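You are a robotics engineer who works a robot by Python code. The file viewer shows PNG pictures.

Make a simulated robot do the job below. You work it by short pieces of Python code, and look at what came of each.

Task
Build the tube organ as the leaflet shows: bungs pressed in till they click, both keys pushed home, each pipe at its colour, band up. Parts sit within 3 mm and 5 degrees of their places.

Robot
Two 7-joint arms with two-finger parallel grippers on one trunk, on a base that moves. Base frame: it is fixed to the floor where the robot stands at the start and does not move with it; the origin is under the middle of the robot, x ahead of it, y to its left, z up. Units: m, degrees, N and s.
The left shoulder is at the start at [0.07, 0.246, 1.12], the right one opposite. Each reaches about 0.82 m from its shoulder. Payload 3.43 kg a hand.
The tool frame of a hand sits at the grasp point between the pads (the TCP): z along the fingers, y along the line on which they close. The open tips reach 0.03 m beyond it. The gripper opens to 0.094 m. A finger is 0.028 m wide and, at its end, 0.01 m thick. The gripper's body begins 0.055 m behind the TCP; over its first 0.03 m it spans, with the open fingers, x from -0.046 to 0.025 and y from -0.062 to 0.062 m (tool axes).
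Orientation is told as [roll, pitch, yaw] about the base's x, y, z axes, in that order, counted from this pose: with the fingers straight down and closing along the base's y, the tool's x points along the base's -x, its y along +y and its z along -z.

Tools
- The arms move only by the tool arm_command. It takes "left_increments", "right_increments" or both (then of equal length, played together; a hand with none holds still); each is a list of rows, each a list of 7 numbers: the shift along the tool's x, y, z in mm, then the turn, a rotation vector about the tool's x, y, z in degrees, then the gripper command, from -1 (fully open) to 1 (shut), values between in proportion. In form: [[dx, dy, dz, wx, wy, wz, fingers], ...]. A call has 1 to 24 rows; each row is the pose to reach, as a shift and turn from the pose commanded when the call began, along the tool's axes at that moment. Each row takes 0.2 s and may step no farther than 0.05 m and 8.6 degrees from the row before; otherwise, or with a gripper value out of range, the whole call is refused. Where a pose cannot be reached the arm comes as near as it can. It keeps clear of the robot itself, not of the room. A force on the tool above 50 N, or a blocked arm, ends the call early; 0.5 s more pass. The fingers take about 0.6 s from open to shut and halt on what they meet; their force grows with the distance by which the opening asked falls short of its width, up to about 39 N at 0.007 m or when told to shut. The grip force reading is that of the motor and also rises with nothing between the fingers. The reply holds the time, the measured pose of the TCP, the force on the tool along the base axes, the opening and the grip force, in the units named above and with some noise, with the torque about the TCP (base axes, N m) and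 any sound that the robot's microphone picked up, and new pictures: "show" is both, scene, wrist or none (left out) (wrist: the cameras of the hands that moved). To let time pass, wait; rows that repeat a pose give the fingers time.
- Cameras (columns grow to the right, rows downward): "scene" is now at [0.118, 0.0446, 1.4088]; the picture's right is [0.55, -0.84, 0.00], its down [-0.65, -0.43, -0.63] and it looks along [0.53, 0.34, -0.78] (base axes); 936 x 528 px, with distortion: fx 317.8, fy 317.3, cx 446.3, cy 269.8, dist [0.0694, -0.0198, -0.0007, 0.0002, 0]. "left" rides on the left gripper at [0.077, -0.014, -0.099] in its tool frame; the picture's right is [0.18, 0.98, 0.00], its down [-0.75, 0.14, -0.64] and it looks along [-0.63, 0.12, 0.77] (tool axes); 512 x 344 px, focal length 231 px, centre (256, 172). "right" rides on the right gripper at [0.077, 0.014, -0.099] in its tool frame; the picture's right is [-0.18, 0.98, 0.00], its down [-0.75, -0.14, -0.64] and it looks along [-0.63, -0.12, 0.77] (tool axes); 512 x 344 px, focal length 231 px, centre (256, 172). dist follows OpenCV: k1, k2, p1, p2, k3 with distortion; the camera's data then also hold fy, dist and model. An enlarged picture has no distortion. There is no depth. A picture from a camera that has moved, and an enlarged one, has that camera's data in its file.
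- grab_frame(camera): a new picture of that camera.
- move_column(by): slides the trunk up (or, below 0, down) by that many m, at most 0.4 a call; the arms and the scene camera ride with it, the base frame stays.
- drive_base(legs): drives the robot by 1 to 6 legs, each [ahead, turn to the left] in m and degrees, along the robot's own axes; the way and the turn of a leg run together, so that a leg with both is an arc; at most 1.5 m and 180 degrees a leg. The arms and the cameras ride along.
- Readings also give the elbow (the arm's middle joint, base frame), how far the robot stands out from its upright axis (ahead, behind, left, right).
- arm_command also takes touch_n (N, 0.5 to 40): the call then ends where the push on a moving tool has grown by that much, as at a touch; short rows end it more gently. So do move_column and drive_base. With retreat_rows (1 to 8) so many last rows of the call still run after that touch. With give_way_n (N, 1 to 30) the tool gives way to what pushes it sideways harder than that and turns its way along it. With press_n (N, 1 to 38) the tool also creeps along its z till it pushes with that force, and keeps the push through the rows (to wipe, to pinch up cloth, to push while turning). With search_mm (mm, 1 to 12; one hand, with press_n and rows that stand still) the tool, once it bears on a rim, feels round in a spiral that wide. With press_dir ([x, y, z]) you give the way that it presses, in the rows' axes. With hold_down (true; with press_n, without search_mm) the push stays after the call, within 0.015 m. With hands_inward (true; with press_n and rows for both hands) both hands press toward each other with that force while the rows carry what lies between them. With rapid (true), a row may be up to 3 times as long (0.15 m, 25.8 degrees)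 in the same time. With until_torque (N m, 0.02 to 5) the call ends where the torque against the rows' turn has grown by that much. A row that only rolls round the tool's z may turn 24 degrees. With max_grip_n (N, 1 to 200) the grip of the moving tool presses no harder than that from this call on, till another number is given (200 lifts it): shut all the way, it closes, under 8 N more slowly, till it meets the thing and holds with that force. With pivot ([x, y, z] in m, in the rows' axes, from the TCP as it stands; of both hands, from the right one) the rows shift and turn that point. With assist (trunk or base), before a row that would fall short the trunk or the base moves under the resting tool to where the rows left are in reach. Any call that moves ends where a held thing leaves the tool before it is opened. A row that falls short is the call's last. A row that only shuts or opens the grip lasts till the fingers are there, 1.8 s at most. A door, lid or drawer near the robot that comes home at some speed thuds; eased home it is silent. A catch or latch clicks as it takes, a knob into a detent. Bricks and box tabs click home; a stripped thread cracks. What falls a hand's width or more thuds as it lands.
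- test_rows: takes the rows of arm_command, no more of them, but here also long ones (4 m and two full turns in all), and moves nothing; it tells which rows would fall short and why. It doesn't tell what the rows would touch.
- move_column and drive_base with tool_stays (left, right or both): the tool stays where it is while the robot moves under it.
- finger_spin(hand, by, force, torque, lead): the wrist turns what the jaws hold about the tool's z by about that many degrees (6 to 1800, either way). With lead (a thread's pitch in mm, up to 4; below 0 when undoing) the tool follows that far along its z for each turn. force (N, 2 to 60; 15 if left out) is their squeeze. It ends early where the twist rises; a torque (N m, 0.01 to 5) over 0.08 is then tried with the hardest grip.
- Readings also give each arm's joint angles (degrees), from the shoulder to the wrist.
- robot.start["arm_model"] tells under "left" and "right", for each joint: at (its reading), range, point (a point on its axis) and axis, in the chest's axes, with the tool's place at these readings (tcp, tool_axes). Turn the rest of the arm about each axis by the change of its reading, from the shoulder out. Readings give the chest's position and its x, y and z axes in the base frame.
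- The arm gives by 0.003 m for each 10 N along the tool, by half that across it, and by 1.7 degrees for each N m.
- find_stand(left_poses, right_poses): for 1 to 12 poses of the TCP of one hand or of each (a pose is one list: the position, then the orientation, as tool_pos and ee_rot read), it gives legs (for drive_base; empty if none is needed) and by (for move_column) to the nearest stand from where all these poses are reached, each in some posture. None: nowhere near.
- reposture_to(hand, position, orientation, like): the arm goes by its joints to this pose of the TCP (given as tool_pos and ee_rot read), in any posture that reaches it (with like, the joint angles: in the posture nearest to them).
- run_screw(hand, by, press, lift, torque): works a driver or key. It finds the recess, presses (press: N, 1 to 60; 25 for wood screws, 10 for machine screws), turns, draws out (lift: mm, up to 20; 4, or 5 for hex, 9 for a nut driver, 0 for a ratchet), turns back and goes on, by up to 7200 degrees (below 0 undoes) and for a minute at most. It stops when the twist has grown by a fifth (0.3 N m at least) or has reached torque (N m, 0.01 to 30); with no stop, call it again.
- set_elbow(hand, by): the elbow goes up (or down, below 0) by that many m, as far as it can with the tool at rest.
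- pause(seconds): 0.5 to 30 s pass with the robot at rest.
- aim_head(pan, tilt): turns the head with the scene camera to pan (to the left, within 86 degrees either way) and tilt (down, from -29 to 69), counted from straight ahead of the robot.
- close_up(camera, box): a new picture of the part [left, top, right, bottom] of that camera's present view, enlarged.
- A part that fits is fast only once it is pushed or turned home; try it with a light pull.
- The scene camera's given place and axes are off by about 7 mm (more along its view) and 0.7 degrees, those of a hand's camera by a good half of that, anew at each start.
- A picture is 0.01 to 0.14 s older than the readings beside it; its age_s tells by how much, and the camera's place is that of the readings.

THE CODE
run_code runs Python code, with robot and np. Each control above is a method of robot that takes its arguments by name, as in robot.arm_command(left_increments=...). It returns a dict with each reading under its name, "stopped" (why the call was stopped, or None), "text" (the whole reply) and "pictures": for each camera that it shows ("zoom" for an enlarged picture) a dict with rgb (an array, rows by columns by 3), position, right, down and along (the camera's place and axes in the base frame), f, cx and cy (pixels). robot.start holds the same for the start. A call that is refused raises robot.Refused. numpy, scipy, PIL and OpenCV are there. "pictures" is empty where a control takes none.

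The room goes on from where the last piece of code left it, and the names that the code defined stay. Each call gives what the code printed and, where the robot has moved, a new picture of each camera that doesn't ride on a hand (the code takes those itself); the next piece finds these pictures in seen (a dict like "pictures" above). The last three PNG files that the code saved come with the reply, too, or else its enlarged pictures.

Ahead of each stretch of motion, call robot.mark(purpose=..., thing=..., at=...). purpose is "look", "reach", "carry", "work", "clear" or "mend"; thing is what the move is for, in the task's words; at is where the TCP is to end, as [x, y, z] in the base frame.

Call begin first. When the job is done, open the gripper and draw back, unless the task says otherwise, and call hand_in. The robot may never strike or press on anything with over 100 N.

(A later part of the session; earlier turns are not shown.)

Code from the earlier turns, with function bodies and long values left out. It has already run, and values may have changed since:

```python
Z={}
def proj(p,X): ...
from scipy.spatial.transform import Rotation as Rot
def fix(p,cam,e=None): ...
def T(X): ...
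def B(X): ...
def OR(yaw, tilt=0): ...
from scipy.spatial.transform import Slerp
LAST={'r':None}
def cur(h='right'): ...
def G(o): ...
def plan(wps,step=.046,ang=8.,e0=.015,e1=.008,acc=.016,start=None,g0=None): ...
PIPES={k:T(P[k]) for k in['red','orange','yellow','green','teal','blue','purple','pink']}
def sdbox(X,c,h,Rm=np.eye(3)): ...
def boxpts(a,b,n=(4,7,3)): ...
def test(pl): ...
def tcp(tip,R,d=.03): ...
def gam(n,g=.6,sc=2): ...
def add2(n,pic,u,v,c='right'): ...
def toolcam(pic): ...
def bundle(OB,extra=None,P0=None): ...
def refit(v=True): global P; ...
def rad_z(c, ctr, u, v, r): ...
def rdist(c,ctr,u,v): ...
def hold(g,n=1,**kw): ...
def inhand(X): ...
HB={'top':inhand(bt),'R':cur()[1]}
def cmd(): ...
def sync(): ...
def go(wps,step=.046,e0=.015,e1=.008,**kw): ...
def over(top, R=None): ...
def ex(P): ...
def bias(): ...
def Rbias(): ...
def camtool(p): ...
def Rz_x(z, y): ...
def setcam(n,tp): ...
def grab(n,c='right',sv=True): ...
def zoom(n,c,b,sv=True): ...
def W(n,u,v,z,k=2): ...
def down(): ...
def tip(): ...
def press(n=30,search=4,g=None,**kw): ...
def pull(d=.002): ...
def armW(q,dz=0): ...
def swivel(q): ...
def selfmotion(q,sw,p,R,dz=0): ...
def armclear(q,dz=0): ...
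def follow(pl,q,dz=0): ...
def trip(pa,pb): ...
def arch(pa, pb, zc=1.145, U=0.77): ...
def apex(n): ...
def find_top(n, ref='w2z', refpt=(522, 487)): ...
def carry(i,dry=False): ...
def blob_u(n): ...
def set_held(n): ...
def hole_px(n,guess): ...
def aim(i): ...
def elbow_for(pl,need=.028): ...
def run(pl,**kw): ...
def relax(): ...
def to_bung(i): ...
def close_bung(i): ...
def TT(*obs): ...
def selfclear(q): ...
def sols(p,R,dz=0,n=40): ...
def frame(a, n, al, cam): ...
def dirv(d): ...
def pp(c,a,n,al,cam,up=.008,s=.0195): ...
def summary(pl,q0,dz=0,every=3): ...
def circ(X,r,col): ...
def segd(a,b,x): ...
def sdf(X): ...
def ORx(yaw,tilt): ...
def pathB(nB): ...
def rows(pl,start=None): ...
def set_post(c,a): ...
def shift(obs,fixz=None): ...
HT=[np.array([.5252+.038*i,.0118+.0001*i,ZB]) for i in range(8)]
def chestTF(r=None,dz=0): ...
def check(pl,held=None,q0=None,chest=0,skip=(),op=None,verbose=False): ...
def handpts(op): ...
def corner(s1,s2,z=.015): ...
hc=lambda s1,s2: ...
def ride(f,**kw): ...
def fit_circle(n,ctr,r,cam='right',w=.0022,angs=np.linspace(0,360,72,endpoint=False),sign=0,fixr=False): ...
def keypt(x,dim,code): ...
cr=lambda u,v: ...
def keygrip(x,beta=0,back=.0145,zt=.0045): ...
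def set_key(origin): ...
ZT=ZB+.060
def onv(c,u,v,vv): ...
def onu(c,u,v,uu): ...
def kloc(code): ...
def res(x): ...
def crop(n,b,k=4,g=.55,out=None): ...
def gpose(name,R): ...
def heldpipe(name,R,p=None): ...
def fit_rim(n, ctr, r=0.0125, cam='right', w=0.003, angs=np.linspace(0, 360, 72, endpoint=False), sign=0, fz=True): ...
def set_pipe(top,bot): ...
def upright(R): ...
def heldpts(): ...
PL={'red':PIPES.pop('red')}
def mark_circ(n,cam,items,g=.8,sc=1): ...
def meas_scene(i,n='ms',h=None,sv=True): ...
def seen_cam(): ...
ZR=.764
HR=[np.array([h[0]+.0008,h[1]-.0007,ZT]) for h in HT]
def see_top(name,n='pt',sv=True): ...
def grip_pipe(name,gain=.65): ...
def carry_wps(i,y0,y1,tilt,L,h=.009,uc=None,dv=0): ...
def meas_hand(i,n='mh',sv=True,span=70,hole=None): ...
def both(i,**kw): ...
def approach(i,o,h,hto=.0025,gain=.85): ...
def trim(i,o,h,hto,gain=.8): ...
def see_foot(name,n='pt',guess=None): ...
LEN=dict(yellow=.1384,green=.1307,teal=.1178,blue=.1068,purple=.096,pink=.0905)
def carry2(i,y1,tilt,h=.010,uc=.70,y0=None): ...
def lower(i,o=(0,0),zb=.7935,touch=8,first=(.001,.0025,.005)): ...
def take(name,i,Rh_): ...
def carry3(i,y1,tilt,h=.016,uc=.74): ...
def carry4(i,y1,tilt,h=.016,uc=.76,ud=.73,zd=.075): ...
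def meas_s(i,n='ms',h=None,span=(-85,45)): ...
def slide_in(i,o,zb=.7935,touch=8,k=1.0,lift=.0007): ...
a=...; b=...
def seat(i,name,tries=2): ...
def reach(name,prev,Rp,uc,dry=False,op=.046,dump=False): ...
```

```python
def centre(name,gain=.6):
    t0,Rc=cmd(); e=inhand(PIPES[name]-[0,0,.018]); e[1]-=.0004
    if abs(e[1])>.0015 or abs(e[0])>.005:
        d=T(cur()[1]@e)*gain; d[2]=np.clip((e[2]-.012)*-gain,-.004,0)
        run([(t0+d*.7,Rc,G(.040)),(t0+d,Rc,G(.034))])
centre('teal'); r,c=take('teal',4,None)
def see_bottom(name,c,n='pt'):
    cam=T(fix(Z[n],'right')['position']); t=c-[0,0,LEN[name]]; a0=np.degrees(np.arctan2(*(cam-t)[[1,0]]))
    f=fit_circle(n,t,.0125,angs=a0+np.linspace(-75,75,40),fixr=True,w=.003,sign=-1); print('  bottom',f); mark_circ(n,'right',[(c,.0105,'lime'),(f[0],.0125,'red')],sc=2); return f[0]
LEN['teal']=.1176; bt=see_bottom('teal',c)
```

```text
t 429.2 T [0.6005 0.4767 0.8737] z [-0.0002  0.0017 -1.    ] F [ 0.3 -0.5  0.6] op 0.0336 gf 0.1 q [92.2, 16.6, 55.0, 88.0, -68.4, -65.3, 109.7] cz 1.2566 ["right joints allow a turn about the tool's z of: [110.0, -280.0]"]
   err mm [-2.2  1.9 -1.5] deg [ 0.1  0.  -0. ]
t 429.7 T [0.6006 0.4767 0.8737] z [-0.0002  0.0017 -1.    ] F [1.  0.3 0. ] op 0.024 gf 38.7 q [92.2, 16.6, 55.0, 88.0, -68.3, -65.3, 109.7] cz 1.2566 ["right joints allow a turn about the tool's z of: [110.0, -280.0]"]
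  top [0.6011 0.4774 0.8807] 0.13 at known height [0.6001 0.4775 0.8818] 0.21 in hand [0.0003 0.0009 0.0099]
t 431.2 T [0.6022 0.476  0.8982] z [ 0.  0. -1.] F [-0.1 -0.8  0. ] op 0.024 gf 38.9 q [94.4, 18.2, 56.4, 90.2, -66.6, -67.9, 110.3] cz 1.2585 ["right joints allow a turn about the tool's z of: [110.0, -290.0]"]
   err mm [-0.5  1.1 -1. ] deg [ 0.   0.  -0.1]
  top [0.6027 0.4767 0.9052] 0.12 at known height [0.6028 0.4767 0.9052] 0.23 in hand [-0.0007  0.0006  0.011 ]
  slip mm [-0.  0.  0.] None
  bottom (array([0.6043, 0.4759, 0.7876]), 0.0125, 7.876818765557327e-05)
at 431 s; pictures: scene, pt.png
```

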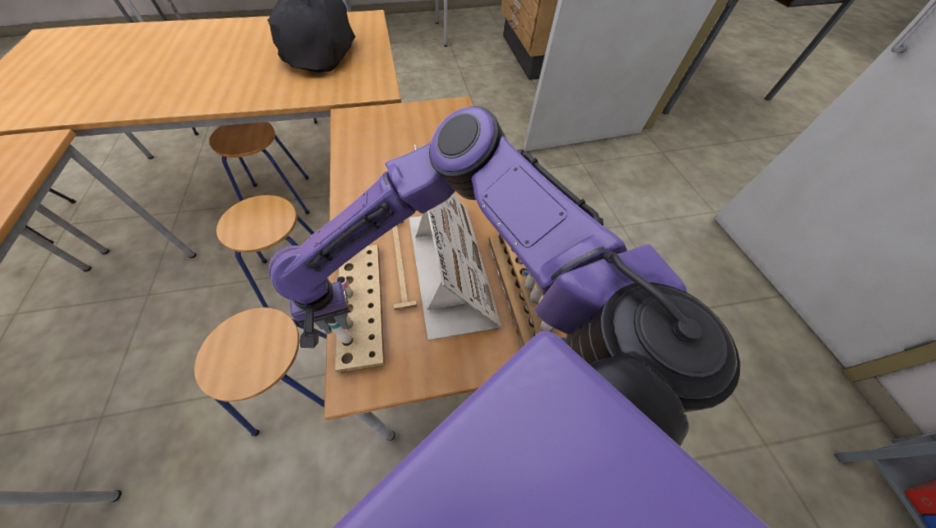

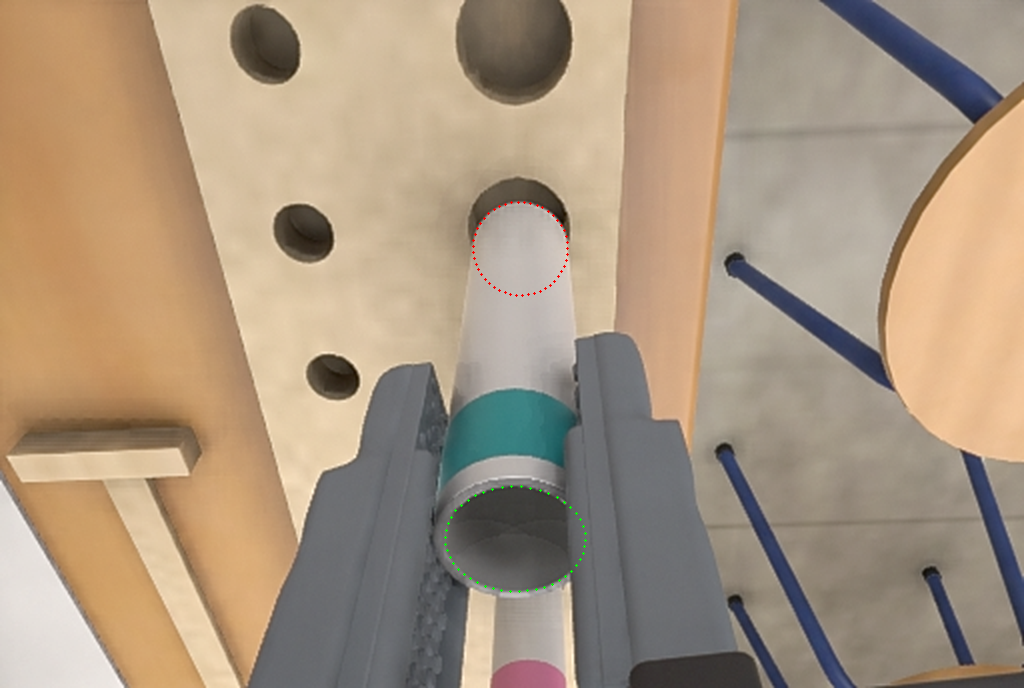

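```python
def deliver(name,i,c,bt,yaw=10,tilt=0,uc=.74,ud=.73,zd=.072,h=.014,dry=False):
    set_pipe(c,bt); PL[name]=PIPES.pop(name,None)
    wps,Rh,hv=carry4(i,yaw,tilt,uc=uc,ud=ud,zd=zd,h=h); pl=plan(wps,start=cmd(),e0=.012,e1=.004,ang=8.5); check(pl,held=heldpts(),op=.025); t=test(pl); print(t)
    a=follow(pl,np.array(LAST['r']['right_joint angles'])); print('  j1 max',a[:,0].max().round(),'end',a[-1].round(),'sw',round(swivel(a[-1])),'arm-leaf',round(min(armclear(q) for q in a),3))
    if dry or not t.startswith('every') or a[:,0].max()>166 or a[:,1].max()>142: return None,None
    r=run(pl); print((tip()-HR[i])*1000)
    a0=HB['ptop']; PIPES['tmp']=cur()[0]+T(cur()[1]@a0); c,_=see_top('tmp',sv=False); PIPES.pop('tmp'); print('slip',((inhand(c)-a0)*1000).round(1))
    a,b=meas_s(i); gam('pt',g=.8); return (b-a)[:2],tip()[2]-ZT
bt[2]=.788
o,h=deliver('teal',4,c,bt)
```

```text
18 rows; close: {'leaf': (0.026, 9), 'purple': (0.013, 1), 'green*': (0.014, 17), 'rail': (0.014, 17)} d 0.364 0.475 ikerr 0.0 qend [ 131.  123.   45.  120.  -73. -115.   64.] maxdq 9.0
every row is in reach
  j1 max 133.0 end [ 131.  123.   45.  120.  -73. -115.   64.] sw 106 arm-leaf 0.124
t 435.2 T [0.6787 0.0109 0.9692] z [-0.0093  0.0125 -0.9999] F [-0.4  0.4 -1. ] op 0.0236 gf 38.5 q [128.7, 122.1, 46.8, 120.2, -73.3, -112.8, 62.6] cz 1.2579 ["right joints allow a turn about the tool's z of: [110.0, -250.0]"]
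   err mm [ 1.3  0.1 -1.8] deg [ 0.3 -0.3 -0.1]
[ 1.8173  0.7252 12.1711]
  top [0.6801 0.0114 0.9754] 0.1 at known height [0.6794 0.0115 0.9762] 0.1 in hand [-0.0009  0.0003  0.011 ]
slip [-0.8 -0.3  0.8]
  scene: hole [0.6776 0.0115 0.8468] 0.05 pipe [0.6783 0.0113 0.859 ] 0.07 off mm [ 0.7 -0.2 12.2]
at 435 s; pictures: scene, ms.png, pt.png
```

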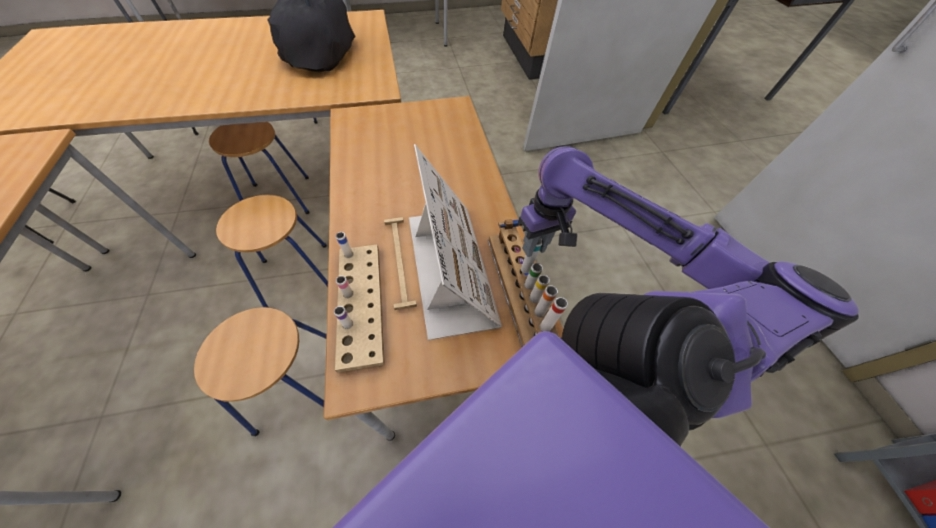

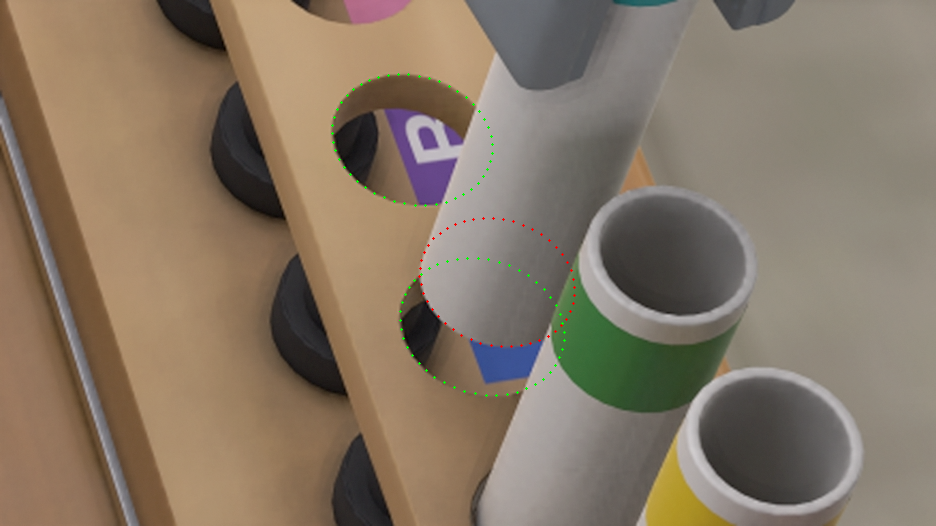

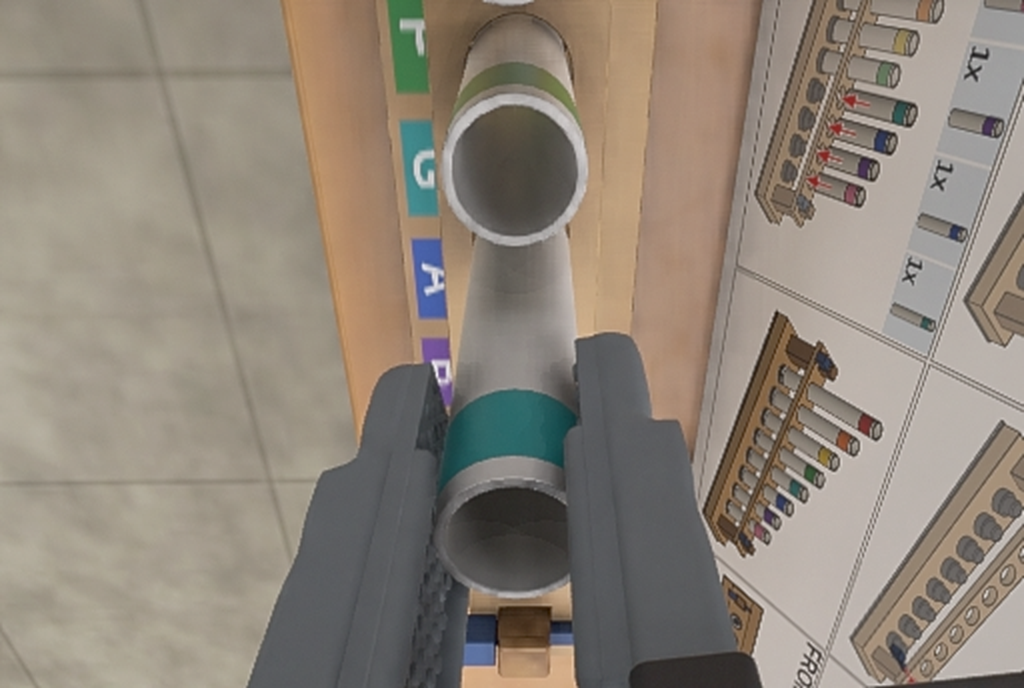

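```python
def ease(i,o,h,hto=.002,gain=.7):
    HB['top']=inhand(HR[i]+[o[0],o[1],h]); t0,Rc=cmd(); d=np.r_[-np.array(o)*gain,hto-h]
    run([(t0+d*[f2,f2,f],Rc,1.) for f,f2 in((.35,.5),(.68,.9),(.88,1),(1,1))]); a,b=meas_s(i); return (b-a)[:2],tip()[2]-ZT
def lower2(i,o=(0,0),zb=.7935,touch=8,dv=-.0007):
    t0,Rc=cmd(); h=tip()[2]-ZT; dz=tip()[2]-zb; o=np.array(o)
    zs=[h*.5+.0003,h+.001,h+.0035]+list(np.arange(h+.0085,dz-.002,.005))+[dz]
    r=run([(t0+[-o[0],-o[1]+dv*np.clip((z-h-.008)/.02,0,1),-z],Rc,1.) for z in zs],touch_n=touch); print('  tip',tip(),((tip()-HR[i])*1000).round(1),r['right_wrist_torque']); return r
o,h=ease(4,o,h)
if np.linalg.norm(o)<.0009:
    r=lower2(4,o*.4)
    if abs(tip()[2]-ZT)<.004: a,b=meas_s(4,h=0)
    else: zoom('ms2','scene',[505,255,555,300]); gam('ms2',g=.6,sc=1)
```

```text
t 436.4 T [0.6782 0.0107 0.9588] z [-0.0107  0.0105 -0.9999] F [-0.3  0.6 -0.9] op 0.0236 gf 39.1 q [130.2, 122.9, 44.2, 119.5, -75.7, -111.6, 61.5] cz 1.2587 ["right joints allow a turn about the tool's z of: [110.0, -240.0]"]
   err mm [ 1.4 -0.3 -2.1] deg [ 0.2 -0.2  0. ]
  scene: hole [0.6774 0.0115 0.8468] 0.06 pipe [0.6778 0.0112 0.8486] 0.02 off mm [ 0.3 -0.4  1.8]
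t 437.9 T [0.6782 0.0118 0.956 ] z [-0.0119  0.0174 -0.9998] F [0.  1.3 0.7] op 0.0236 gf 39.2 q [129.7, 122.7, 44.0, 119.4, -76.0, -110.5, 61.0] cz 1.2584 ["right joints allow a turn about the tool's z of: [110.0, -240.0]", "stopped in row 5 (right hand): the force on the tool changed by as much as was asked; the commanded pose now lies on the row's line, as far along as the tool got"]
   err mm [ 1.5  1.4 50.2] deg [ 0.6 -0.1 -0.1]
  tip [0.678  0.0127 0.8458] [-0.   1.2 -1. ] [0.01, 0.0, -0.01]
  scene: hole [0.6775 0.0115 0.8468] 0.05 pipe [0.6765 0.0124 0.8468] 0.06 off mm [-1.   0.9  0. ]
at 438 s; pictures: scene, ms.png
```

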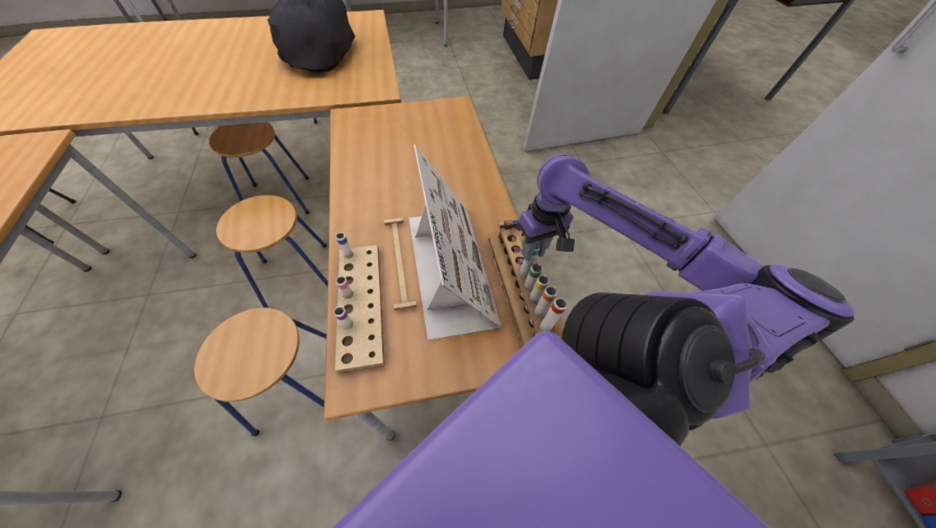

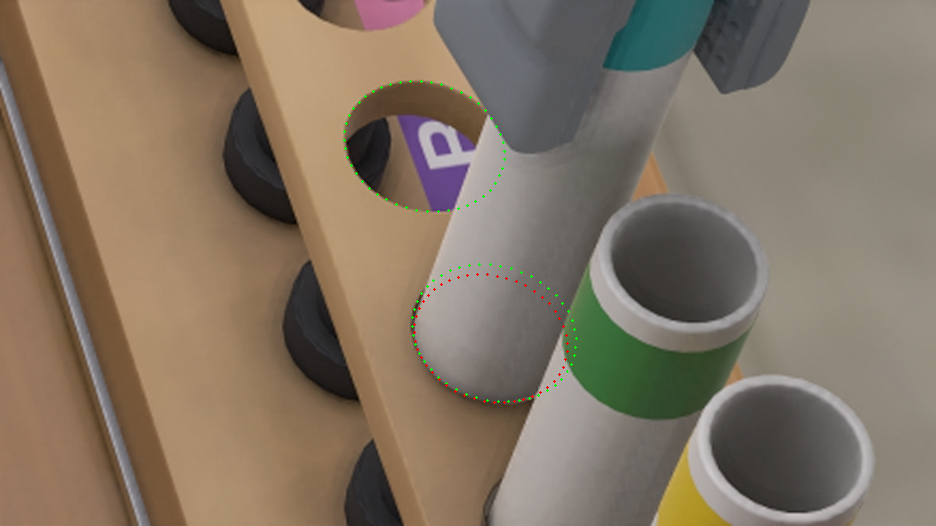

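```python
def slide_in(i,o,zb=.7935,touch=8,k=.7,lift=.0007,dv=-.0007):
    t0,Rc=cmd(); HB['top']=inhand(HR[i]+[o[0],o[1],0]); dz=ZT-zb; d=np.r_[-np.array(o)*k,0]
    pl=[(t0+d*.5+[0,0,lift],Rc,1.),(t0+d+[0,0,lift*.5],Rc,1.),(t0+d+[0,0,-.001],Rc,1.),(t0+d+[0,0,-.0025],Rc,1.)]+[(t0+d+[0,dv*np.clip((z-.008)/.02,0,1),-z],Rc,1.) for z in list(np.arange(.006,dz-.002,.005))+[dz]]
    r=run(pl,touch_n=touch); print('  tip',tip(),((tip()-HR[i])*1000).round(1),r['right_wrist_torque']); return r
r=slide_in(4,(b-a)[:2])
if abs(tip()[2]-ZT)<.004: a,b=meas_s(4,h=0)
else:
    seat(4,'teal'); zoom('ms2','scene',[505,255,555,300]); gam('ms2',g=.6,sc=1)
```

```text
t 439.6 T [0.6784 0.0113 0.956 ] z [-0.0116  0.0157 -0.9998] F [0.2 0.4 1.1] op 0.0236 gf 39.3 q [129.3, 122.4, 44.1, 119.3, -76.0, -110.2, 60.9] cz 1.2585 ["right joints allow a turn about the tool's z of: [110.0, -240.0]", "stopped in row 6 (right hand): the force on the tool changed by as much as was asked; the commanded pose now lies on the row's line, as far along as the tool got"]
   err mm [-0.5  0.9 53.3] deg [-0.1 -0.   0. ]
  tip [0.6772 0.0117 0.8468] [-0.8  0.2 -0. ] [0.01, -0.04, -0.01]
  scene: hole [0.6775 0.0115 0.8468] 0.06 pipe [0.6766 0.0117 0.8468] 0.1 off mm [-0.9  0.2  0. ]
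at 440 s; pictures: scene, ms.png
```

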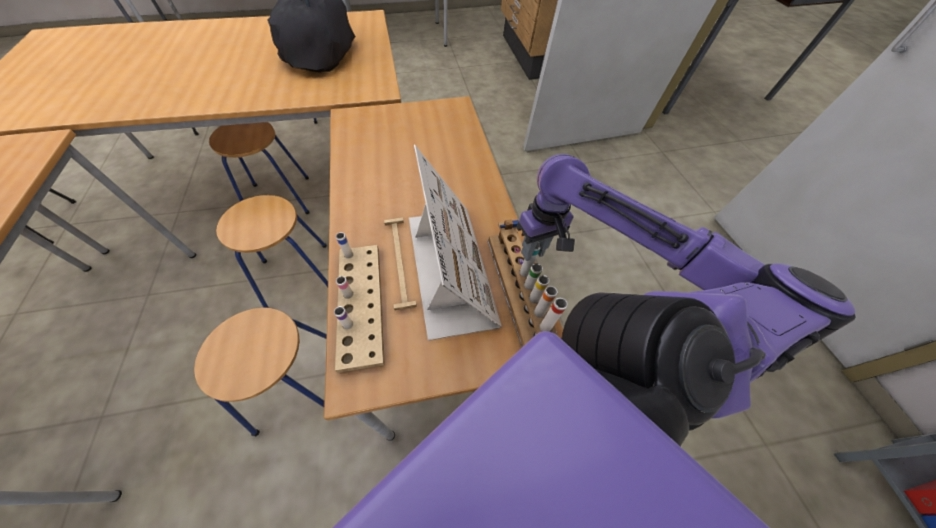

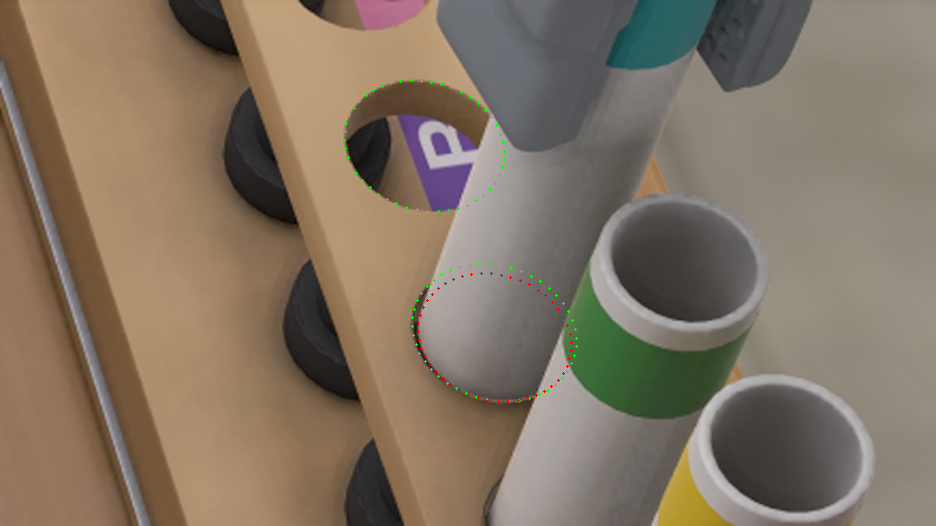

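```python
r=slide_in(4,(b-a)[:2],k=1.0,lift=.001)
if abs(tip()[2]-ZT)<.004: a,b=meas_s(4,h=0)
else:
    seat(4,'teal'); zoom('ms2','scene',[505,255,555,300]); gam('ms2',g=.6,sc=1)
```

```text
t 442.9 T [0.6778 0.0098 0.9057] z [-0.0053  0.0097 -0.9999] F [-0.1  0.6  5.5] op 0.0236 gf 38.8 q [132.0, 122.8, 34.7, 114.9, -85.1, -100.7, 55.5] cz 1.2588 ["right joints allow a turn about the tool's z of: [110.0, -220.0]"]
   err mm [-1.5 -0.6  3. ] deg [-0.3 -0.4  0.1]
  tip [0.6772 0.0095 0.7965] [ -0.8  -2.  -50.3] [0.01, -0.06, 0.02]
at 443 s; pictures: scene, ms2.png
```

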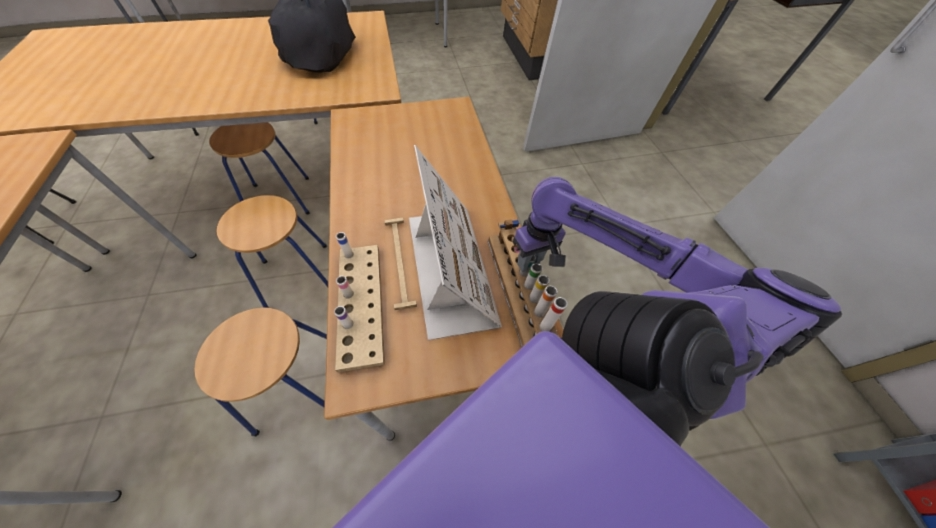

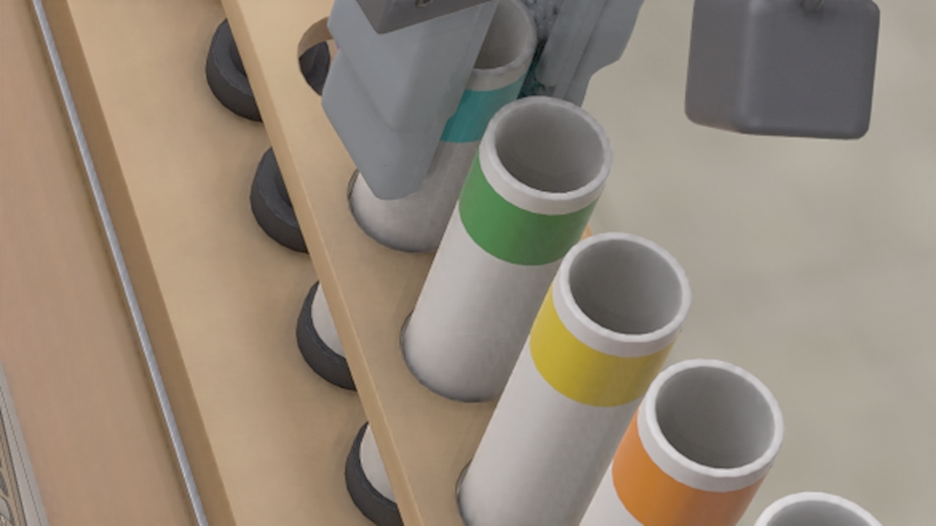

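```python
PIPES['teal*']=np.array([HT[4][0],HT[4][1],.9125]); PIPES['blue']=np.array([.8622,.4690,.871])
for tilt in(15,18):
  for yaw in(0,10,20,30,40):
    R=OR(yaw,tilt); H=heldpipe('blue',R); bot=H[:10].mean(0); ps=np.array([HT[5][0],HT[5][1],.795])-T(R@bot)
    out=[]
    for op in(.025,.044):
        d=sdf(ps+T(handpts(op)@R.T)); out.append({k:round(float(v.min()),3) for k,v in d.items() if v.min()<.02})
    print(tilt,yaw,out)
q=reach('blue','teal',OR(28,17),.76,dry=True,dump=True)
```

```text
15 0 [{'orange*': 0.009, 'yellow*': 0.017, 'teal*': 0.008, 'rail': 0.017}, {'orange*': 0.009, 'yellow*': 0.017, 'teal*': 0.014, 'rail': 0.017}]
15 10 [{'orange*': 0.007, 'yellow*': 0.017, 'teal*': 0.004, 'rail': 0.017}, {'orange*': 0.007, 'yellow*': 0.017, 'teal*': 0.009, 'rail': 0.017}]
15 20 [{'orange*': 0.003, 'teal*': 0.002, 'rail': 0.017}, {'orange*': 0.003, 'teal*': 0.004, 'rail': 0.017}]
15 30 [{'green*': 0.017, 'teal*': 0.002, 'rail': 0.017}, {'green*': 0.017, 'teal*': 0.002, 'rail': 0.017}]
15 40 [{'green*': 0.011, 'teal*': -0.0, 'rail': 0.017}, {'green*': 0.011, 'teal*': -0.002, 'rail': 0.017}]
18 0 [{'orange*': 0.006, 'yellow*': 0.014, 'teal*': 0.006, 'rail': 0.016}, {'orange*': 0.006, 'yellow*': 0.014, 'teal*': 0.013, 'rail': 0.016}]
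18 10 [{'orange*': 0.005, 'yellow*': 0.014, 'teal*': 0.002, 'rail': 0.016}, {'orange*': 0.005, 'yellow*': 0.014, 'teal*': 0.008, 'rail': 0.016}]
18 20 [{'orange*': 0.001, 'yellow*': 0.015, 'green*': 0.019, 'teal*': 0.001, 'rail': 0.016}, {'orange*': 0.001, 'yellow*': 0.015, 'green*': 0.019, 'teal*': 0.002, 'rail': 0.016}]
18 30 [{'yellow*': 0.018, 'green*': 0.014, 'teal*': 0.001, 'rail': 0.016}, {'yellow*': 0.018, 'green*': 0.014, 'teal*': 0.001, 'rail': 0.016}]
18 40 [{'green*': 0.008, 'teal*': -0.001, 'rail': 0.016}, {'green*': 0.008, 'teal*': -0.002, 'rail': 0.016}]
20 rows; close: {'blue': (0.011, 19), 'green*': (0.017, 2), 'teal*': (0.008, 0), 'rail': (0.027, 0)} d 0.368 0.614 ikerr 0.0001 qend [ 79.  11.  57.  35. -61. -55.  43.] maxdq 11.0
0 [0.6793 0.0104 0.9047] [ 132.  123.   35.  114.  -85. -101.   55.] sw 102 leaf 0.176 self 0.193 e 0.0
3 [0.6813 0.0142 0.9581] [ 129.  121.   44.  118.  -75. -109.   61.] sw 103 leaf 0.199 self 0.197 e 0.0
6 [0.7288 0.1022 1.0465] [ 136.   99.   44.  117.  -63. -108.   71.] sw 96 leaf 0.193 self 0.215 e 0.0
9 [0.7753 0.2145 1.0984] [134.  70.  44. 106. -56. -90.  69.] sw 76 leaf 0.199 self 0.2 e 0.0
12 [0.8129 0.3372 1.0685] [119.  46.  50.  90. -57. -74.  65.] sw 63 leaf 0.176 self 0.159 e 0.0
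15 [0.8482 0.4368 0.9848] [100.  26.  54.  64. -60. -63.  57.] sw 59 leaf 0.137 self 0.119 e 0.0
18 [0.8591 0.4674 0.878 ] [ 82.  12.  57.  38. -61. -55.  45.] sw 59 leaf 0.071 self 0.088 e 0.0
19 [0.8591 0.4674 0.8645] [ 79.  11.  57.  35. -61. -55.  43.] sw 60 leaf 0.063 self 0.084 e 0.0
every row is in reach arm-leaflet 0.063
at 443 s; pictures: scene
```

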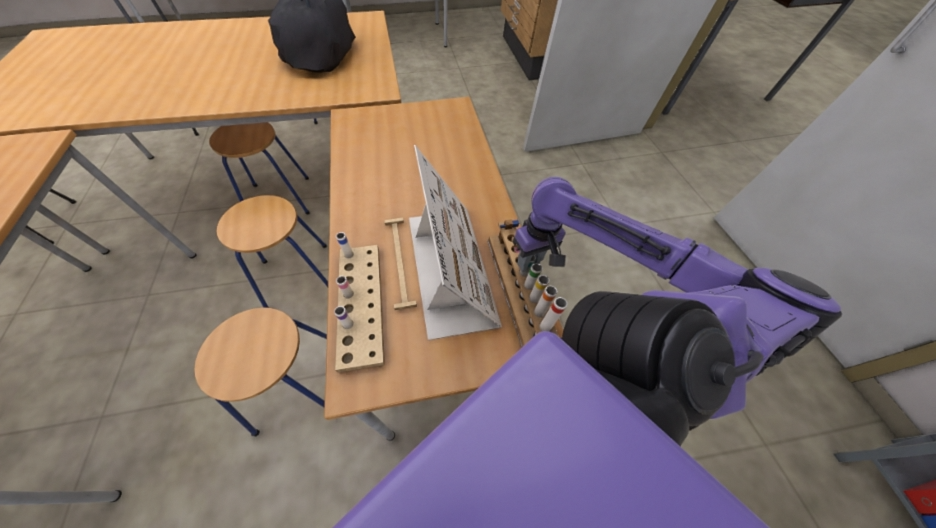

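```python
Rp=OR(35,19); q=reach('blue','teal',Rp,.76,dry=True); gp=gpose('blue',Rp)
H=heldpipe('blue',Rp); bot=H[:10].mean(0); Rh=OR(172,19); hv=HR[5]+[0,0,.014]-T(Rh@bot); zc=1.054+(hv[2]-ZT-.014); p0=gp+[0,0,.024]
wps=[(p0+[0,-.004,.05],Rp,None,.03),(np.array([.82,.345,zc-.015]),OR(80,19),None,.07),(np.array([.79,.235,zc+.016]),OR(110,19),None,.06),(np.array([.745,.11,zc-.072]),OR(150,19),None,.06),(hv+[.008,0,.035],Rh,None,.025),(hv,Rh,None)]
pl2=plan(wps,start=(p0,Rp),g0=1.,ang=8.5); check(pl2,held=H,q0=q,op=.025,skip=('blue',)); q2=summary(pl2,q,every=3)
pl3=plan([(hv-[0,0,.066],Rh,None)],start=(hv,Rh),g0=1.); check(pl3,q0=q2,op=.025)
```

```text
20 rows; close: {'blue': (0.011, 19), 'green*': (0.017, 2), 'teal*': (0.008, 0), 'rail': (0.027, 0)} d 0.367 0.608 ikerr 0.0001 qend [ 80.  14.  58.  39. -63. -50.  36.] maxdq 10.0
every row is in reach arm-leaflet 0.058
20 rows; close: {'leaf': (0.025, 10), 'teal*': (0.014, 19), 'rail': (0.014, 19)} d 0.459 0.592 ikerr 0.0001 qend [ 102.   94.   60.   95.  -47. -105. -109.] maxdq 13.0
0 [0.859  0.4649 0.9111] [ 88.  18.  56.  50. -63. -53.  42.] sw 59 leaf 0.087 self 0.103 e 0.0
3 [0.8427 0.4134 1.0226] [103.  37.  60.  74. -60. -62.  26.] sw 66 leaf 0.143 self 0.143 e 0.0
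6 [0.8199 0.3426 1.1261] [112.  54.  67.  85. -46. -81.   1.] sw 77 leaf 0.217 self 0.173 e 0.0
9 [0.7952 0.2557 1.1598] [116.  67.  70.  90. -35. -99. -23.] sw 85 leaf 0.253 self 0.195 e 0.0
12 [0.7676 0.1727 1.1265] [ 114.   79.   70.   94.  -30. -111.  -47.] sw 89 leaf 0.24 self 0.208 e 0.0
15 [0.7419 0.0886 1.0632] [ 109.   88.   68.   97.  -33. -117.  -76.] sw 88 leaf 0.219 self 0.215 e 0.0
18 [0.7234 0.0111 0.9766] [ 103.   94.   61.   95.  -45. -109. -107.] sw 81 leaf 0.211 self 0.216 e 0.0
19 [0.7199 0.0111 0.9612] [ 102.   94.   60.   95.  -47. -105. -109.] sw 79 leaf 0.203 self 0.216 e 0.0
3 rows; close: {'teal*': (0.01, 0), 'rail': (0.016, 2)} d 0.473 0.488 ikerr 0.0 qend [  96.   87.   53.   89.  -51.  -89. -120.] maxdq 7.0
at 443 s; pictures: scene
```

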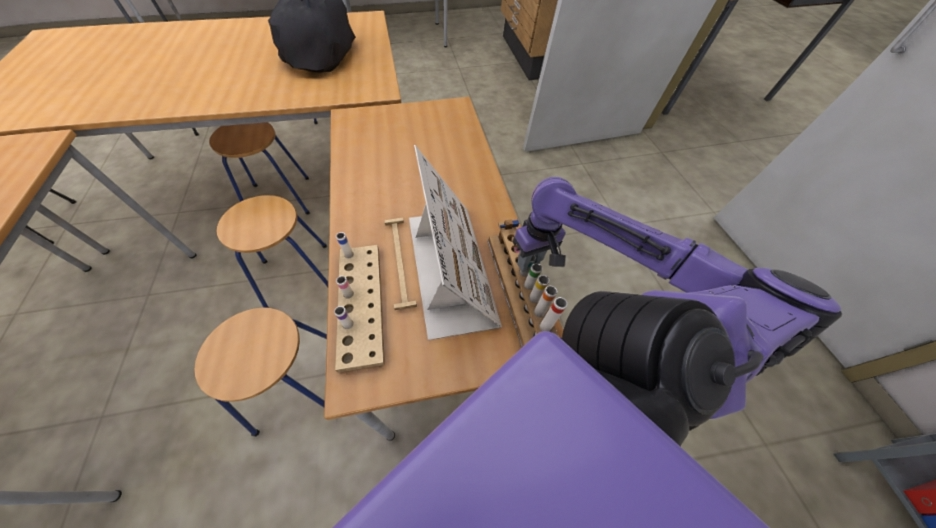

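```python
r=reach('blue','teal',OR(35,20),.76)
```

```text
20 rows; close: {'blue': (0.011, 19), 'green*': (0.017, 2), 'teal*': (0.008, 0), 'rail': (0.027, 0)} d 0.367 0.605 ikerr 0.0001 qend [ 81.  15.  57.  41. -65. -49.  38.] maxdq 10.0
every row is in reach arm-leaflet 0.057
t 443.6 T [0.6781 0.0097 0.9056] z [-0.0145  0.0116 -0.9998] F [-0.  -1.1 -0.1] op 0.0455 gf 0.1 q [132.0, 122.4, 34.8, 114.7, -84.4, -101.0, 55.6] cz 1.2584 ["right joints allow a turn about the tool's z of: [110.0, -230.0]"]
   err mm [-1.2 -0.7  0.9] deg [-0.2  0.2  0.1]
t 447.8 T [0.8568 0.4655 0.8624] z [ 0.2763  0.1903 -0.9421] F [-0.1 -0.1 -0.1] op 0.0455 gf 0.1 q [81.7, 14.3, 55.0, 42.2, -63.2, -48.4, 38.0] cz 1.2576 ["right joints allow a turn about the tool's z of: [140.0, -210.0]"]
   err mm [-2.  -1.2 -1.9] deg [-0.4  0.2  0.1]
  top [0.8645 0.4702 0.8695] 0.07 at known height [0.862 0.469 0.871] 0.26 in hand [-0.0027 -0.      0.0109]
  grip point in hand [-4.8 -0.5 13.3]
at 448 s; pictures: scene, pt.png
```

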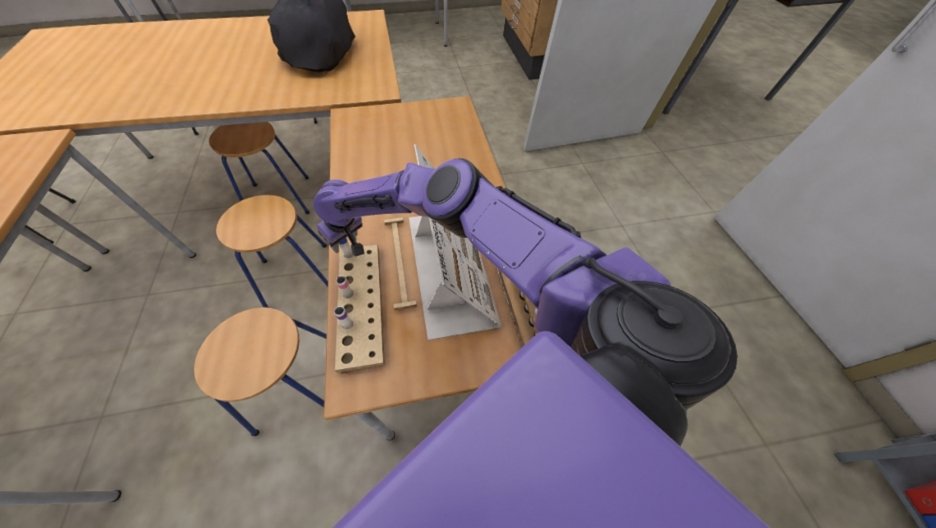

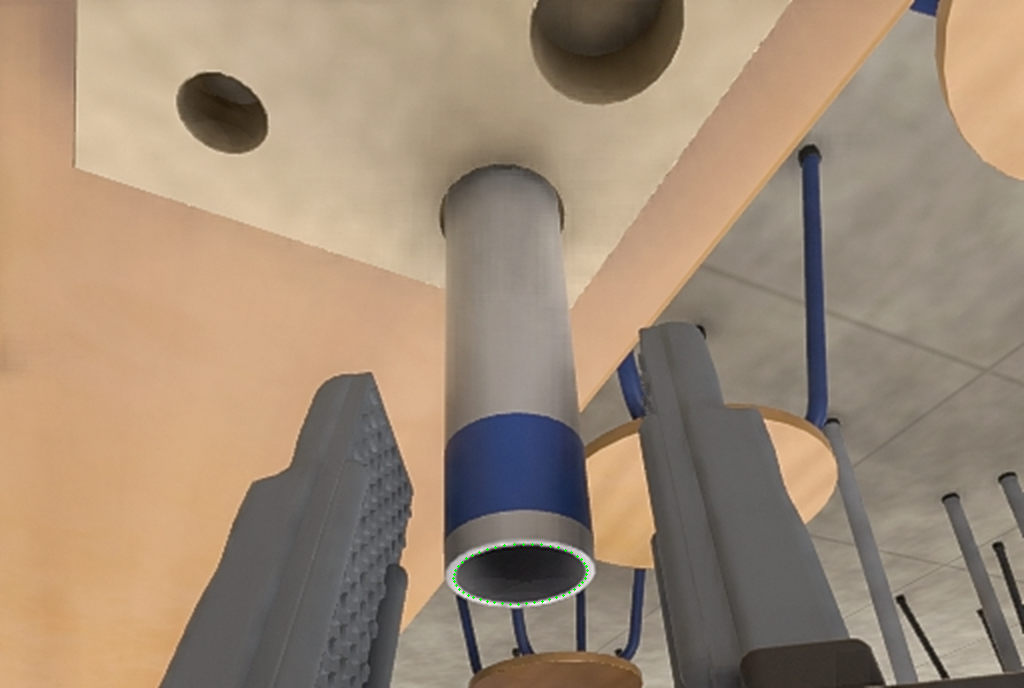

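```python
r,c=take('blue',5,None); LEN['blue']=.106; bt=see_bottom('blue',c); print(cur()[0][2]-.8624+ZR)
```

```text
t 448.4 T [0.857  0.4654 0.8616] z [ 0.2763  0.1903 -0.9421] F [-0.1  0.5  0.5] op 0.0278 gf 39.2 q [81.6, 14.2, 55.1, 41.8, -63.0, -48.5, 37.6] cz 1.2576 ["right joints allow a turn about the tool's z of: [140.0, -210.0]"]
  top [0.8649 0.4711 0.8682] 0.07 at known height [0.8625 0.4701 0.8695] 0.2 in hand [-0.0034  0.0007  0.012 ]
t 449.9 T [0.8566 0.4671 0.8851] z [ 0.2773  0.1917 -0.9415] F [-1.   0.7 -0.3] op 0.0278 gf 38.7 q [84.5, 16.2, 56.5, 46.1, -64.8, -50.9, 40.6] cz 1.2572 ["right joints allow a turn about the tool's z of: [140.0, -210.0]"]
   err mm [-2.2  0.5 -3.2] deg [-0.3  0.1  0.2]
  top [0.8641 0.4727 0.8919] 0.09 at known height [0.8645 0.4728 0.8917] 0.1 in hand [-0.0053  0.0002  0.014 ]
  slip mm [ 0.3  0.1 -0.3] None
  bottom (array([0.867 , 0.4739, 0.7859]), 0.0125, 4.772903533081189e-05)
0.7867
at 450 s; pictures: scene, pt.png
```

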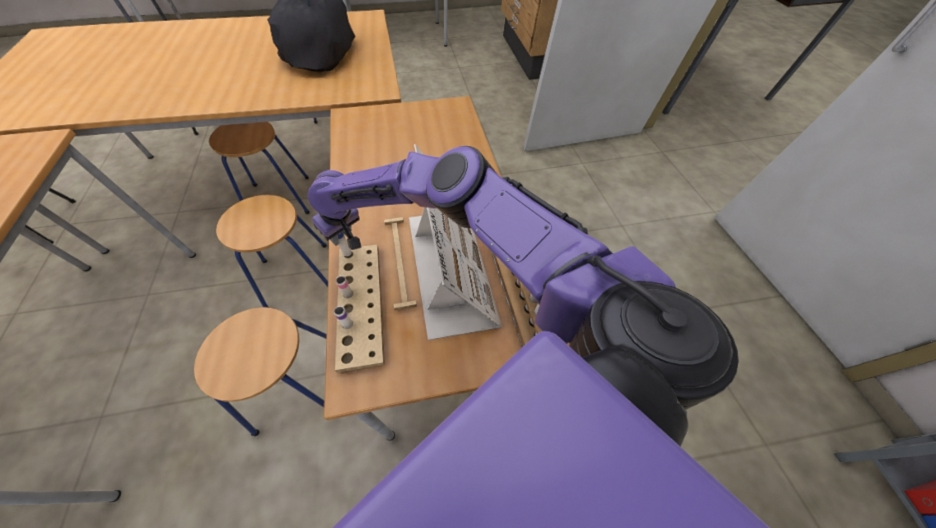

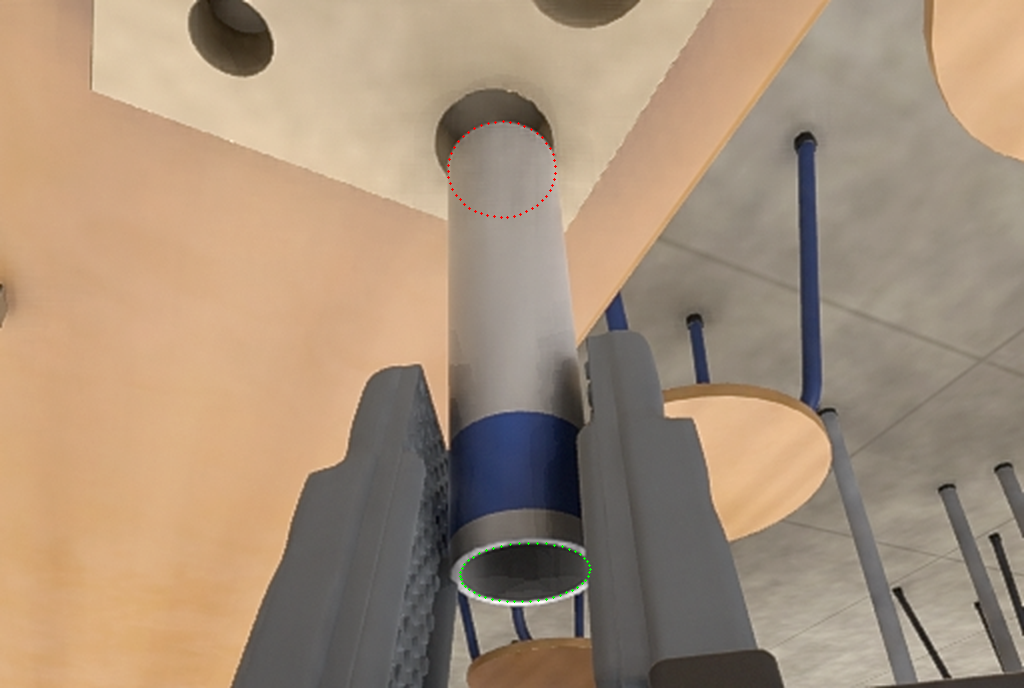

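```python
zoom('b1','right',[205,110,295,200],sv=False); gam('b1',g=.55)
zoom('b2','scene',[322,222,372,262],sv=False); gam('b2',g=.6,sc=1)
print(inhand(c))
```

```text
[-0.0111  0.0002 -0.0033]
at 450 s; pictures: b1.png, b2.png
```

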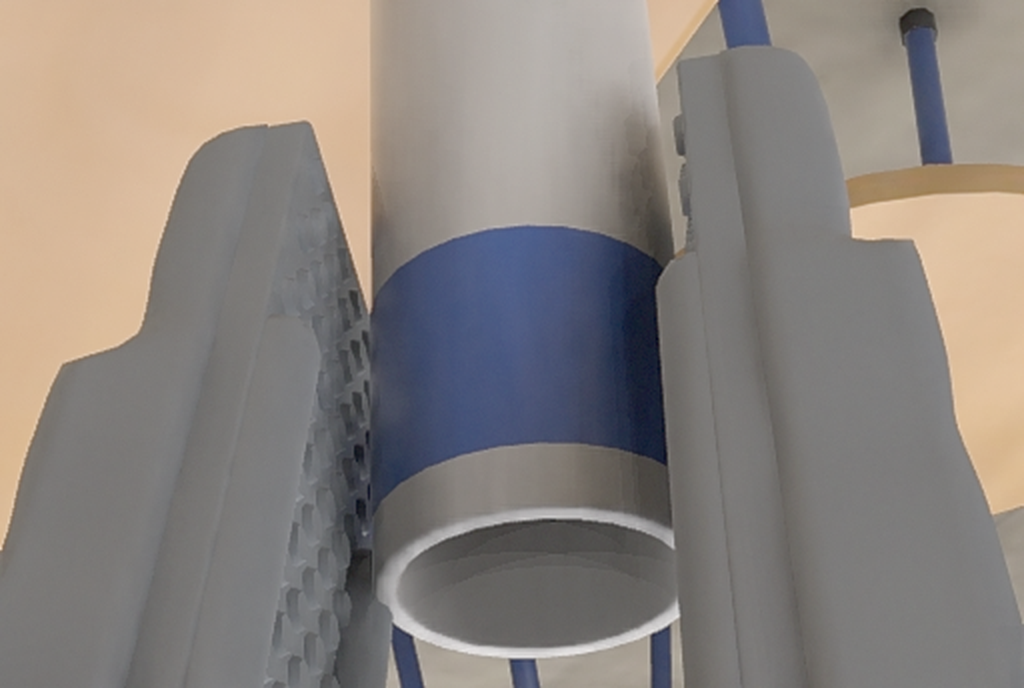

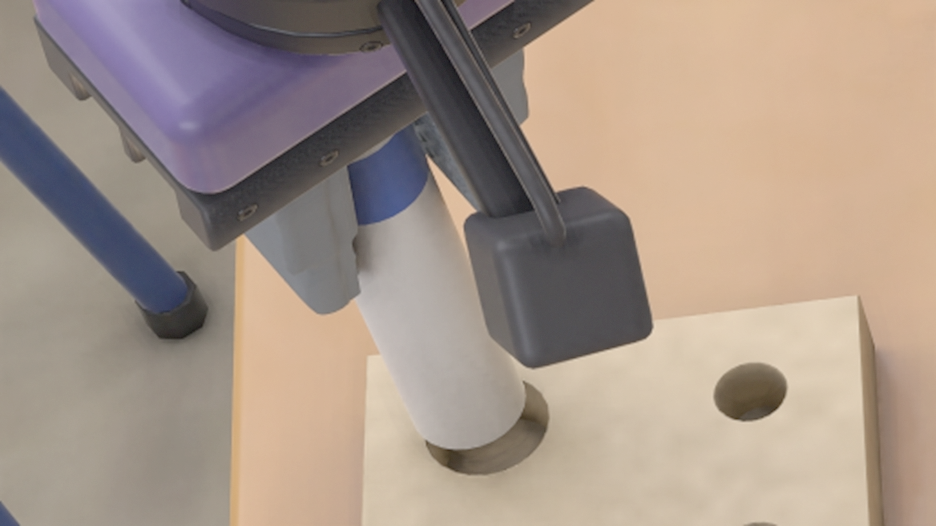

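```python
bt=bt+[-.0005,-.0003,.001]
def deliver(name,i,c,bt,yaw=10,tilt=0,uc=.74,ud=.73,zd=.072,h=.014,dry=False):
    set_pipe(c,bt); PL[name]=PIPES.pop(name,None)
    wps,Rh,hv=carry4(i,yaw,tilt,uc=uc,ud=ud,zd=zd,h=h); pl=plan(wps,start=cmd(),e0=.012,e1=.004,ang=8.5); check(pl,held=heldpts(),op=.025); t=test(pl); print(t)
    a=follow(pl,np.array(LAST['r']['right_joint angles'])); print('  j1 max',a[:,0].max().round(),'end',a[-1].round(),'sw',round(swivel(a[-1])),'arm-leaf',round(min(armclear(q) for q in a),3))
    if dry or not t.startswith('every') or a[:,0].max()>166 or a[:,1].max()>142: return None,None
    r=run(pl); print((tip()-HR[i])*1000)
    a0=HB['ptop']; PIPES['tmp']=cur()[0]+T(cur()[1]@a0); c,_=see_top('tmp',sv=False); PIPES.pop('tmp'); print('slip',((inhand(c)-a0)*1000).round(1)); HB['ptop']=inhand(c)
    return stereo(i)
def stereo(i,h=None):
    a,b=meas_s(i,h=h); cam=T(fix(Z['ms'],'scene')['position']); s1=(HR[i]-cam)[:2]/(cam[2]-ZT)
    n='mh'; p=fix(grab(n,sv=False),'right'); uv=proj(p,B(HR[i]+[.012,0,0])); x0=int(np.clip(uv[0]-66,0,512-132)); y0=int(np.clip(uv[1]-48,0,344-89))
    zoom(n,'right',[x0,y0,x0+132,y0+89],sv=False)
    cam=T(fix(Z[n],'right')['position']); a0=np.degrees(np.arctan2(*(cam-HR[i])[[1,0]])); t=tip(); s2=(HR[i]-cam)[:2]/(cam[2]-ZT)
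    if h is not None: t[2]=ZT+h
    im=Z[n]['rgb'].astype(float); Z[n+'b']=dict(Z[n]); Z[n+'b']['rgb']=np.repeat((im[...,2]+2*(im[...,2]-im[...,0]))[...,None],3,2)
    bs=fit_circle(n,t,.0125,angs=a0+np.linspace(-75,75,40),fixr=True,w=.003,sign=-1)
    if i<7: hh=fit_circle(n,HR[i+1],.0134,angs=np.linspace(70,290,60),fixr=True,w=.0025); hole=hh[0]-[.038,.0001,0]
    else: hh=fit_circle(n,HR[i],.0134,angs=a0+np.linspace(-70,70,40),fixr=True,w=.002); hole=hh[0]
    mark_circ(n,'right',[(hh[0],.0134,'lime'),(hole,.0134,'lime'),(bs[0],.0125,'red')],sc=2)
    o1=(b-a)[:2]; o2=(bs[0]-hole)[:2]; ds=s1-s2; dl=(o2-o1)@ds/(ds@ds+.01); o=((o1+s1*dl)+(o2+s2*dl))/2; h=t[2]-ZT-dl
    print('  hand: hole',hole,round(hh[2]*1e3,2),'pipe',bs[0],round(bs[2]*1e3,2),'\n  => off',(o*1000).round(1),'h',round(h*1000,1),'lower by',round(dl*1000,1),'disagree',((o1+s1*dl-o2-s2*dl)*1000).round(1))
    return o,h
o,h=deliver('blue',5,c,bt,yaw=172,tilt=20,uc=.79,ud=.745,zd=.068,h=.016)
```

```text
21 rows; close: {'leaf': (0.023, 11), 'teal*': (0.014, 20), 'rail': (0.016, 20)} d 0.457 0.589 ikerr 0.0001 qend [ 103.   94.   60.   95.  -48. -105. -109.] maxdq 12.0
every row is in reach
  j1 max 116.0 end [ 103.   94.   60.   95.  -48. -105. -109.] sw 79 arm-leaf 0.083
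t 454.6 T [0.7244 0.0083 0.9618] z [-0.3122  0.0347 -0.9494] F [0.3 0.7 0. ] op 0.0277 gf 39.1 q [106.4, 93.6, 55.8, 94.6, -48.1, -105.3, -108.8] cz 1.2584 ["right joints allow a turn about the tool's z of: [280.0, -60.0]"]
   err mm [-1.  -2.1  0.5] deg [-0.4  0.  -0.1]
[-1.0721 -2.8836 16.5204]
  top [0.7118 0.0107 0.9664] 0.17 at known height [0.715  0.0095 0.9684] 0.23 in hand [-0.0054  0.      0.0138]
slip [-2.5 -0.7  2.9]
  scene: hole [0.7159 0.011  0.8468] 0.07 pipe [0.7142 0.0094 0.8633] 0.58 off mm [-1.7 -1.7 16.5]
  hand: hole [0.7145 0.0101 0.8468] 0.09 pipe [0.7148 0.0089 0.8633] 0.06 
  => off [-0.6 -1.6] h 15.3 lower by 1.2 disagree [-0.6 -1.2]
at 455 s; pictures: scene, ms.png, mh.png
```

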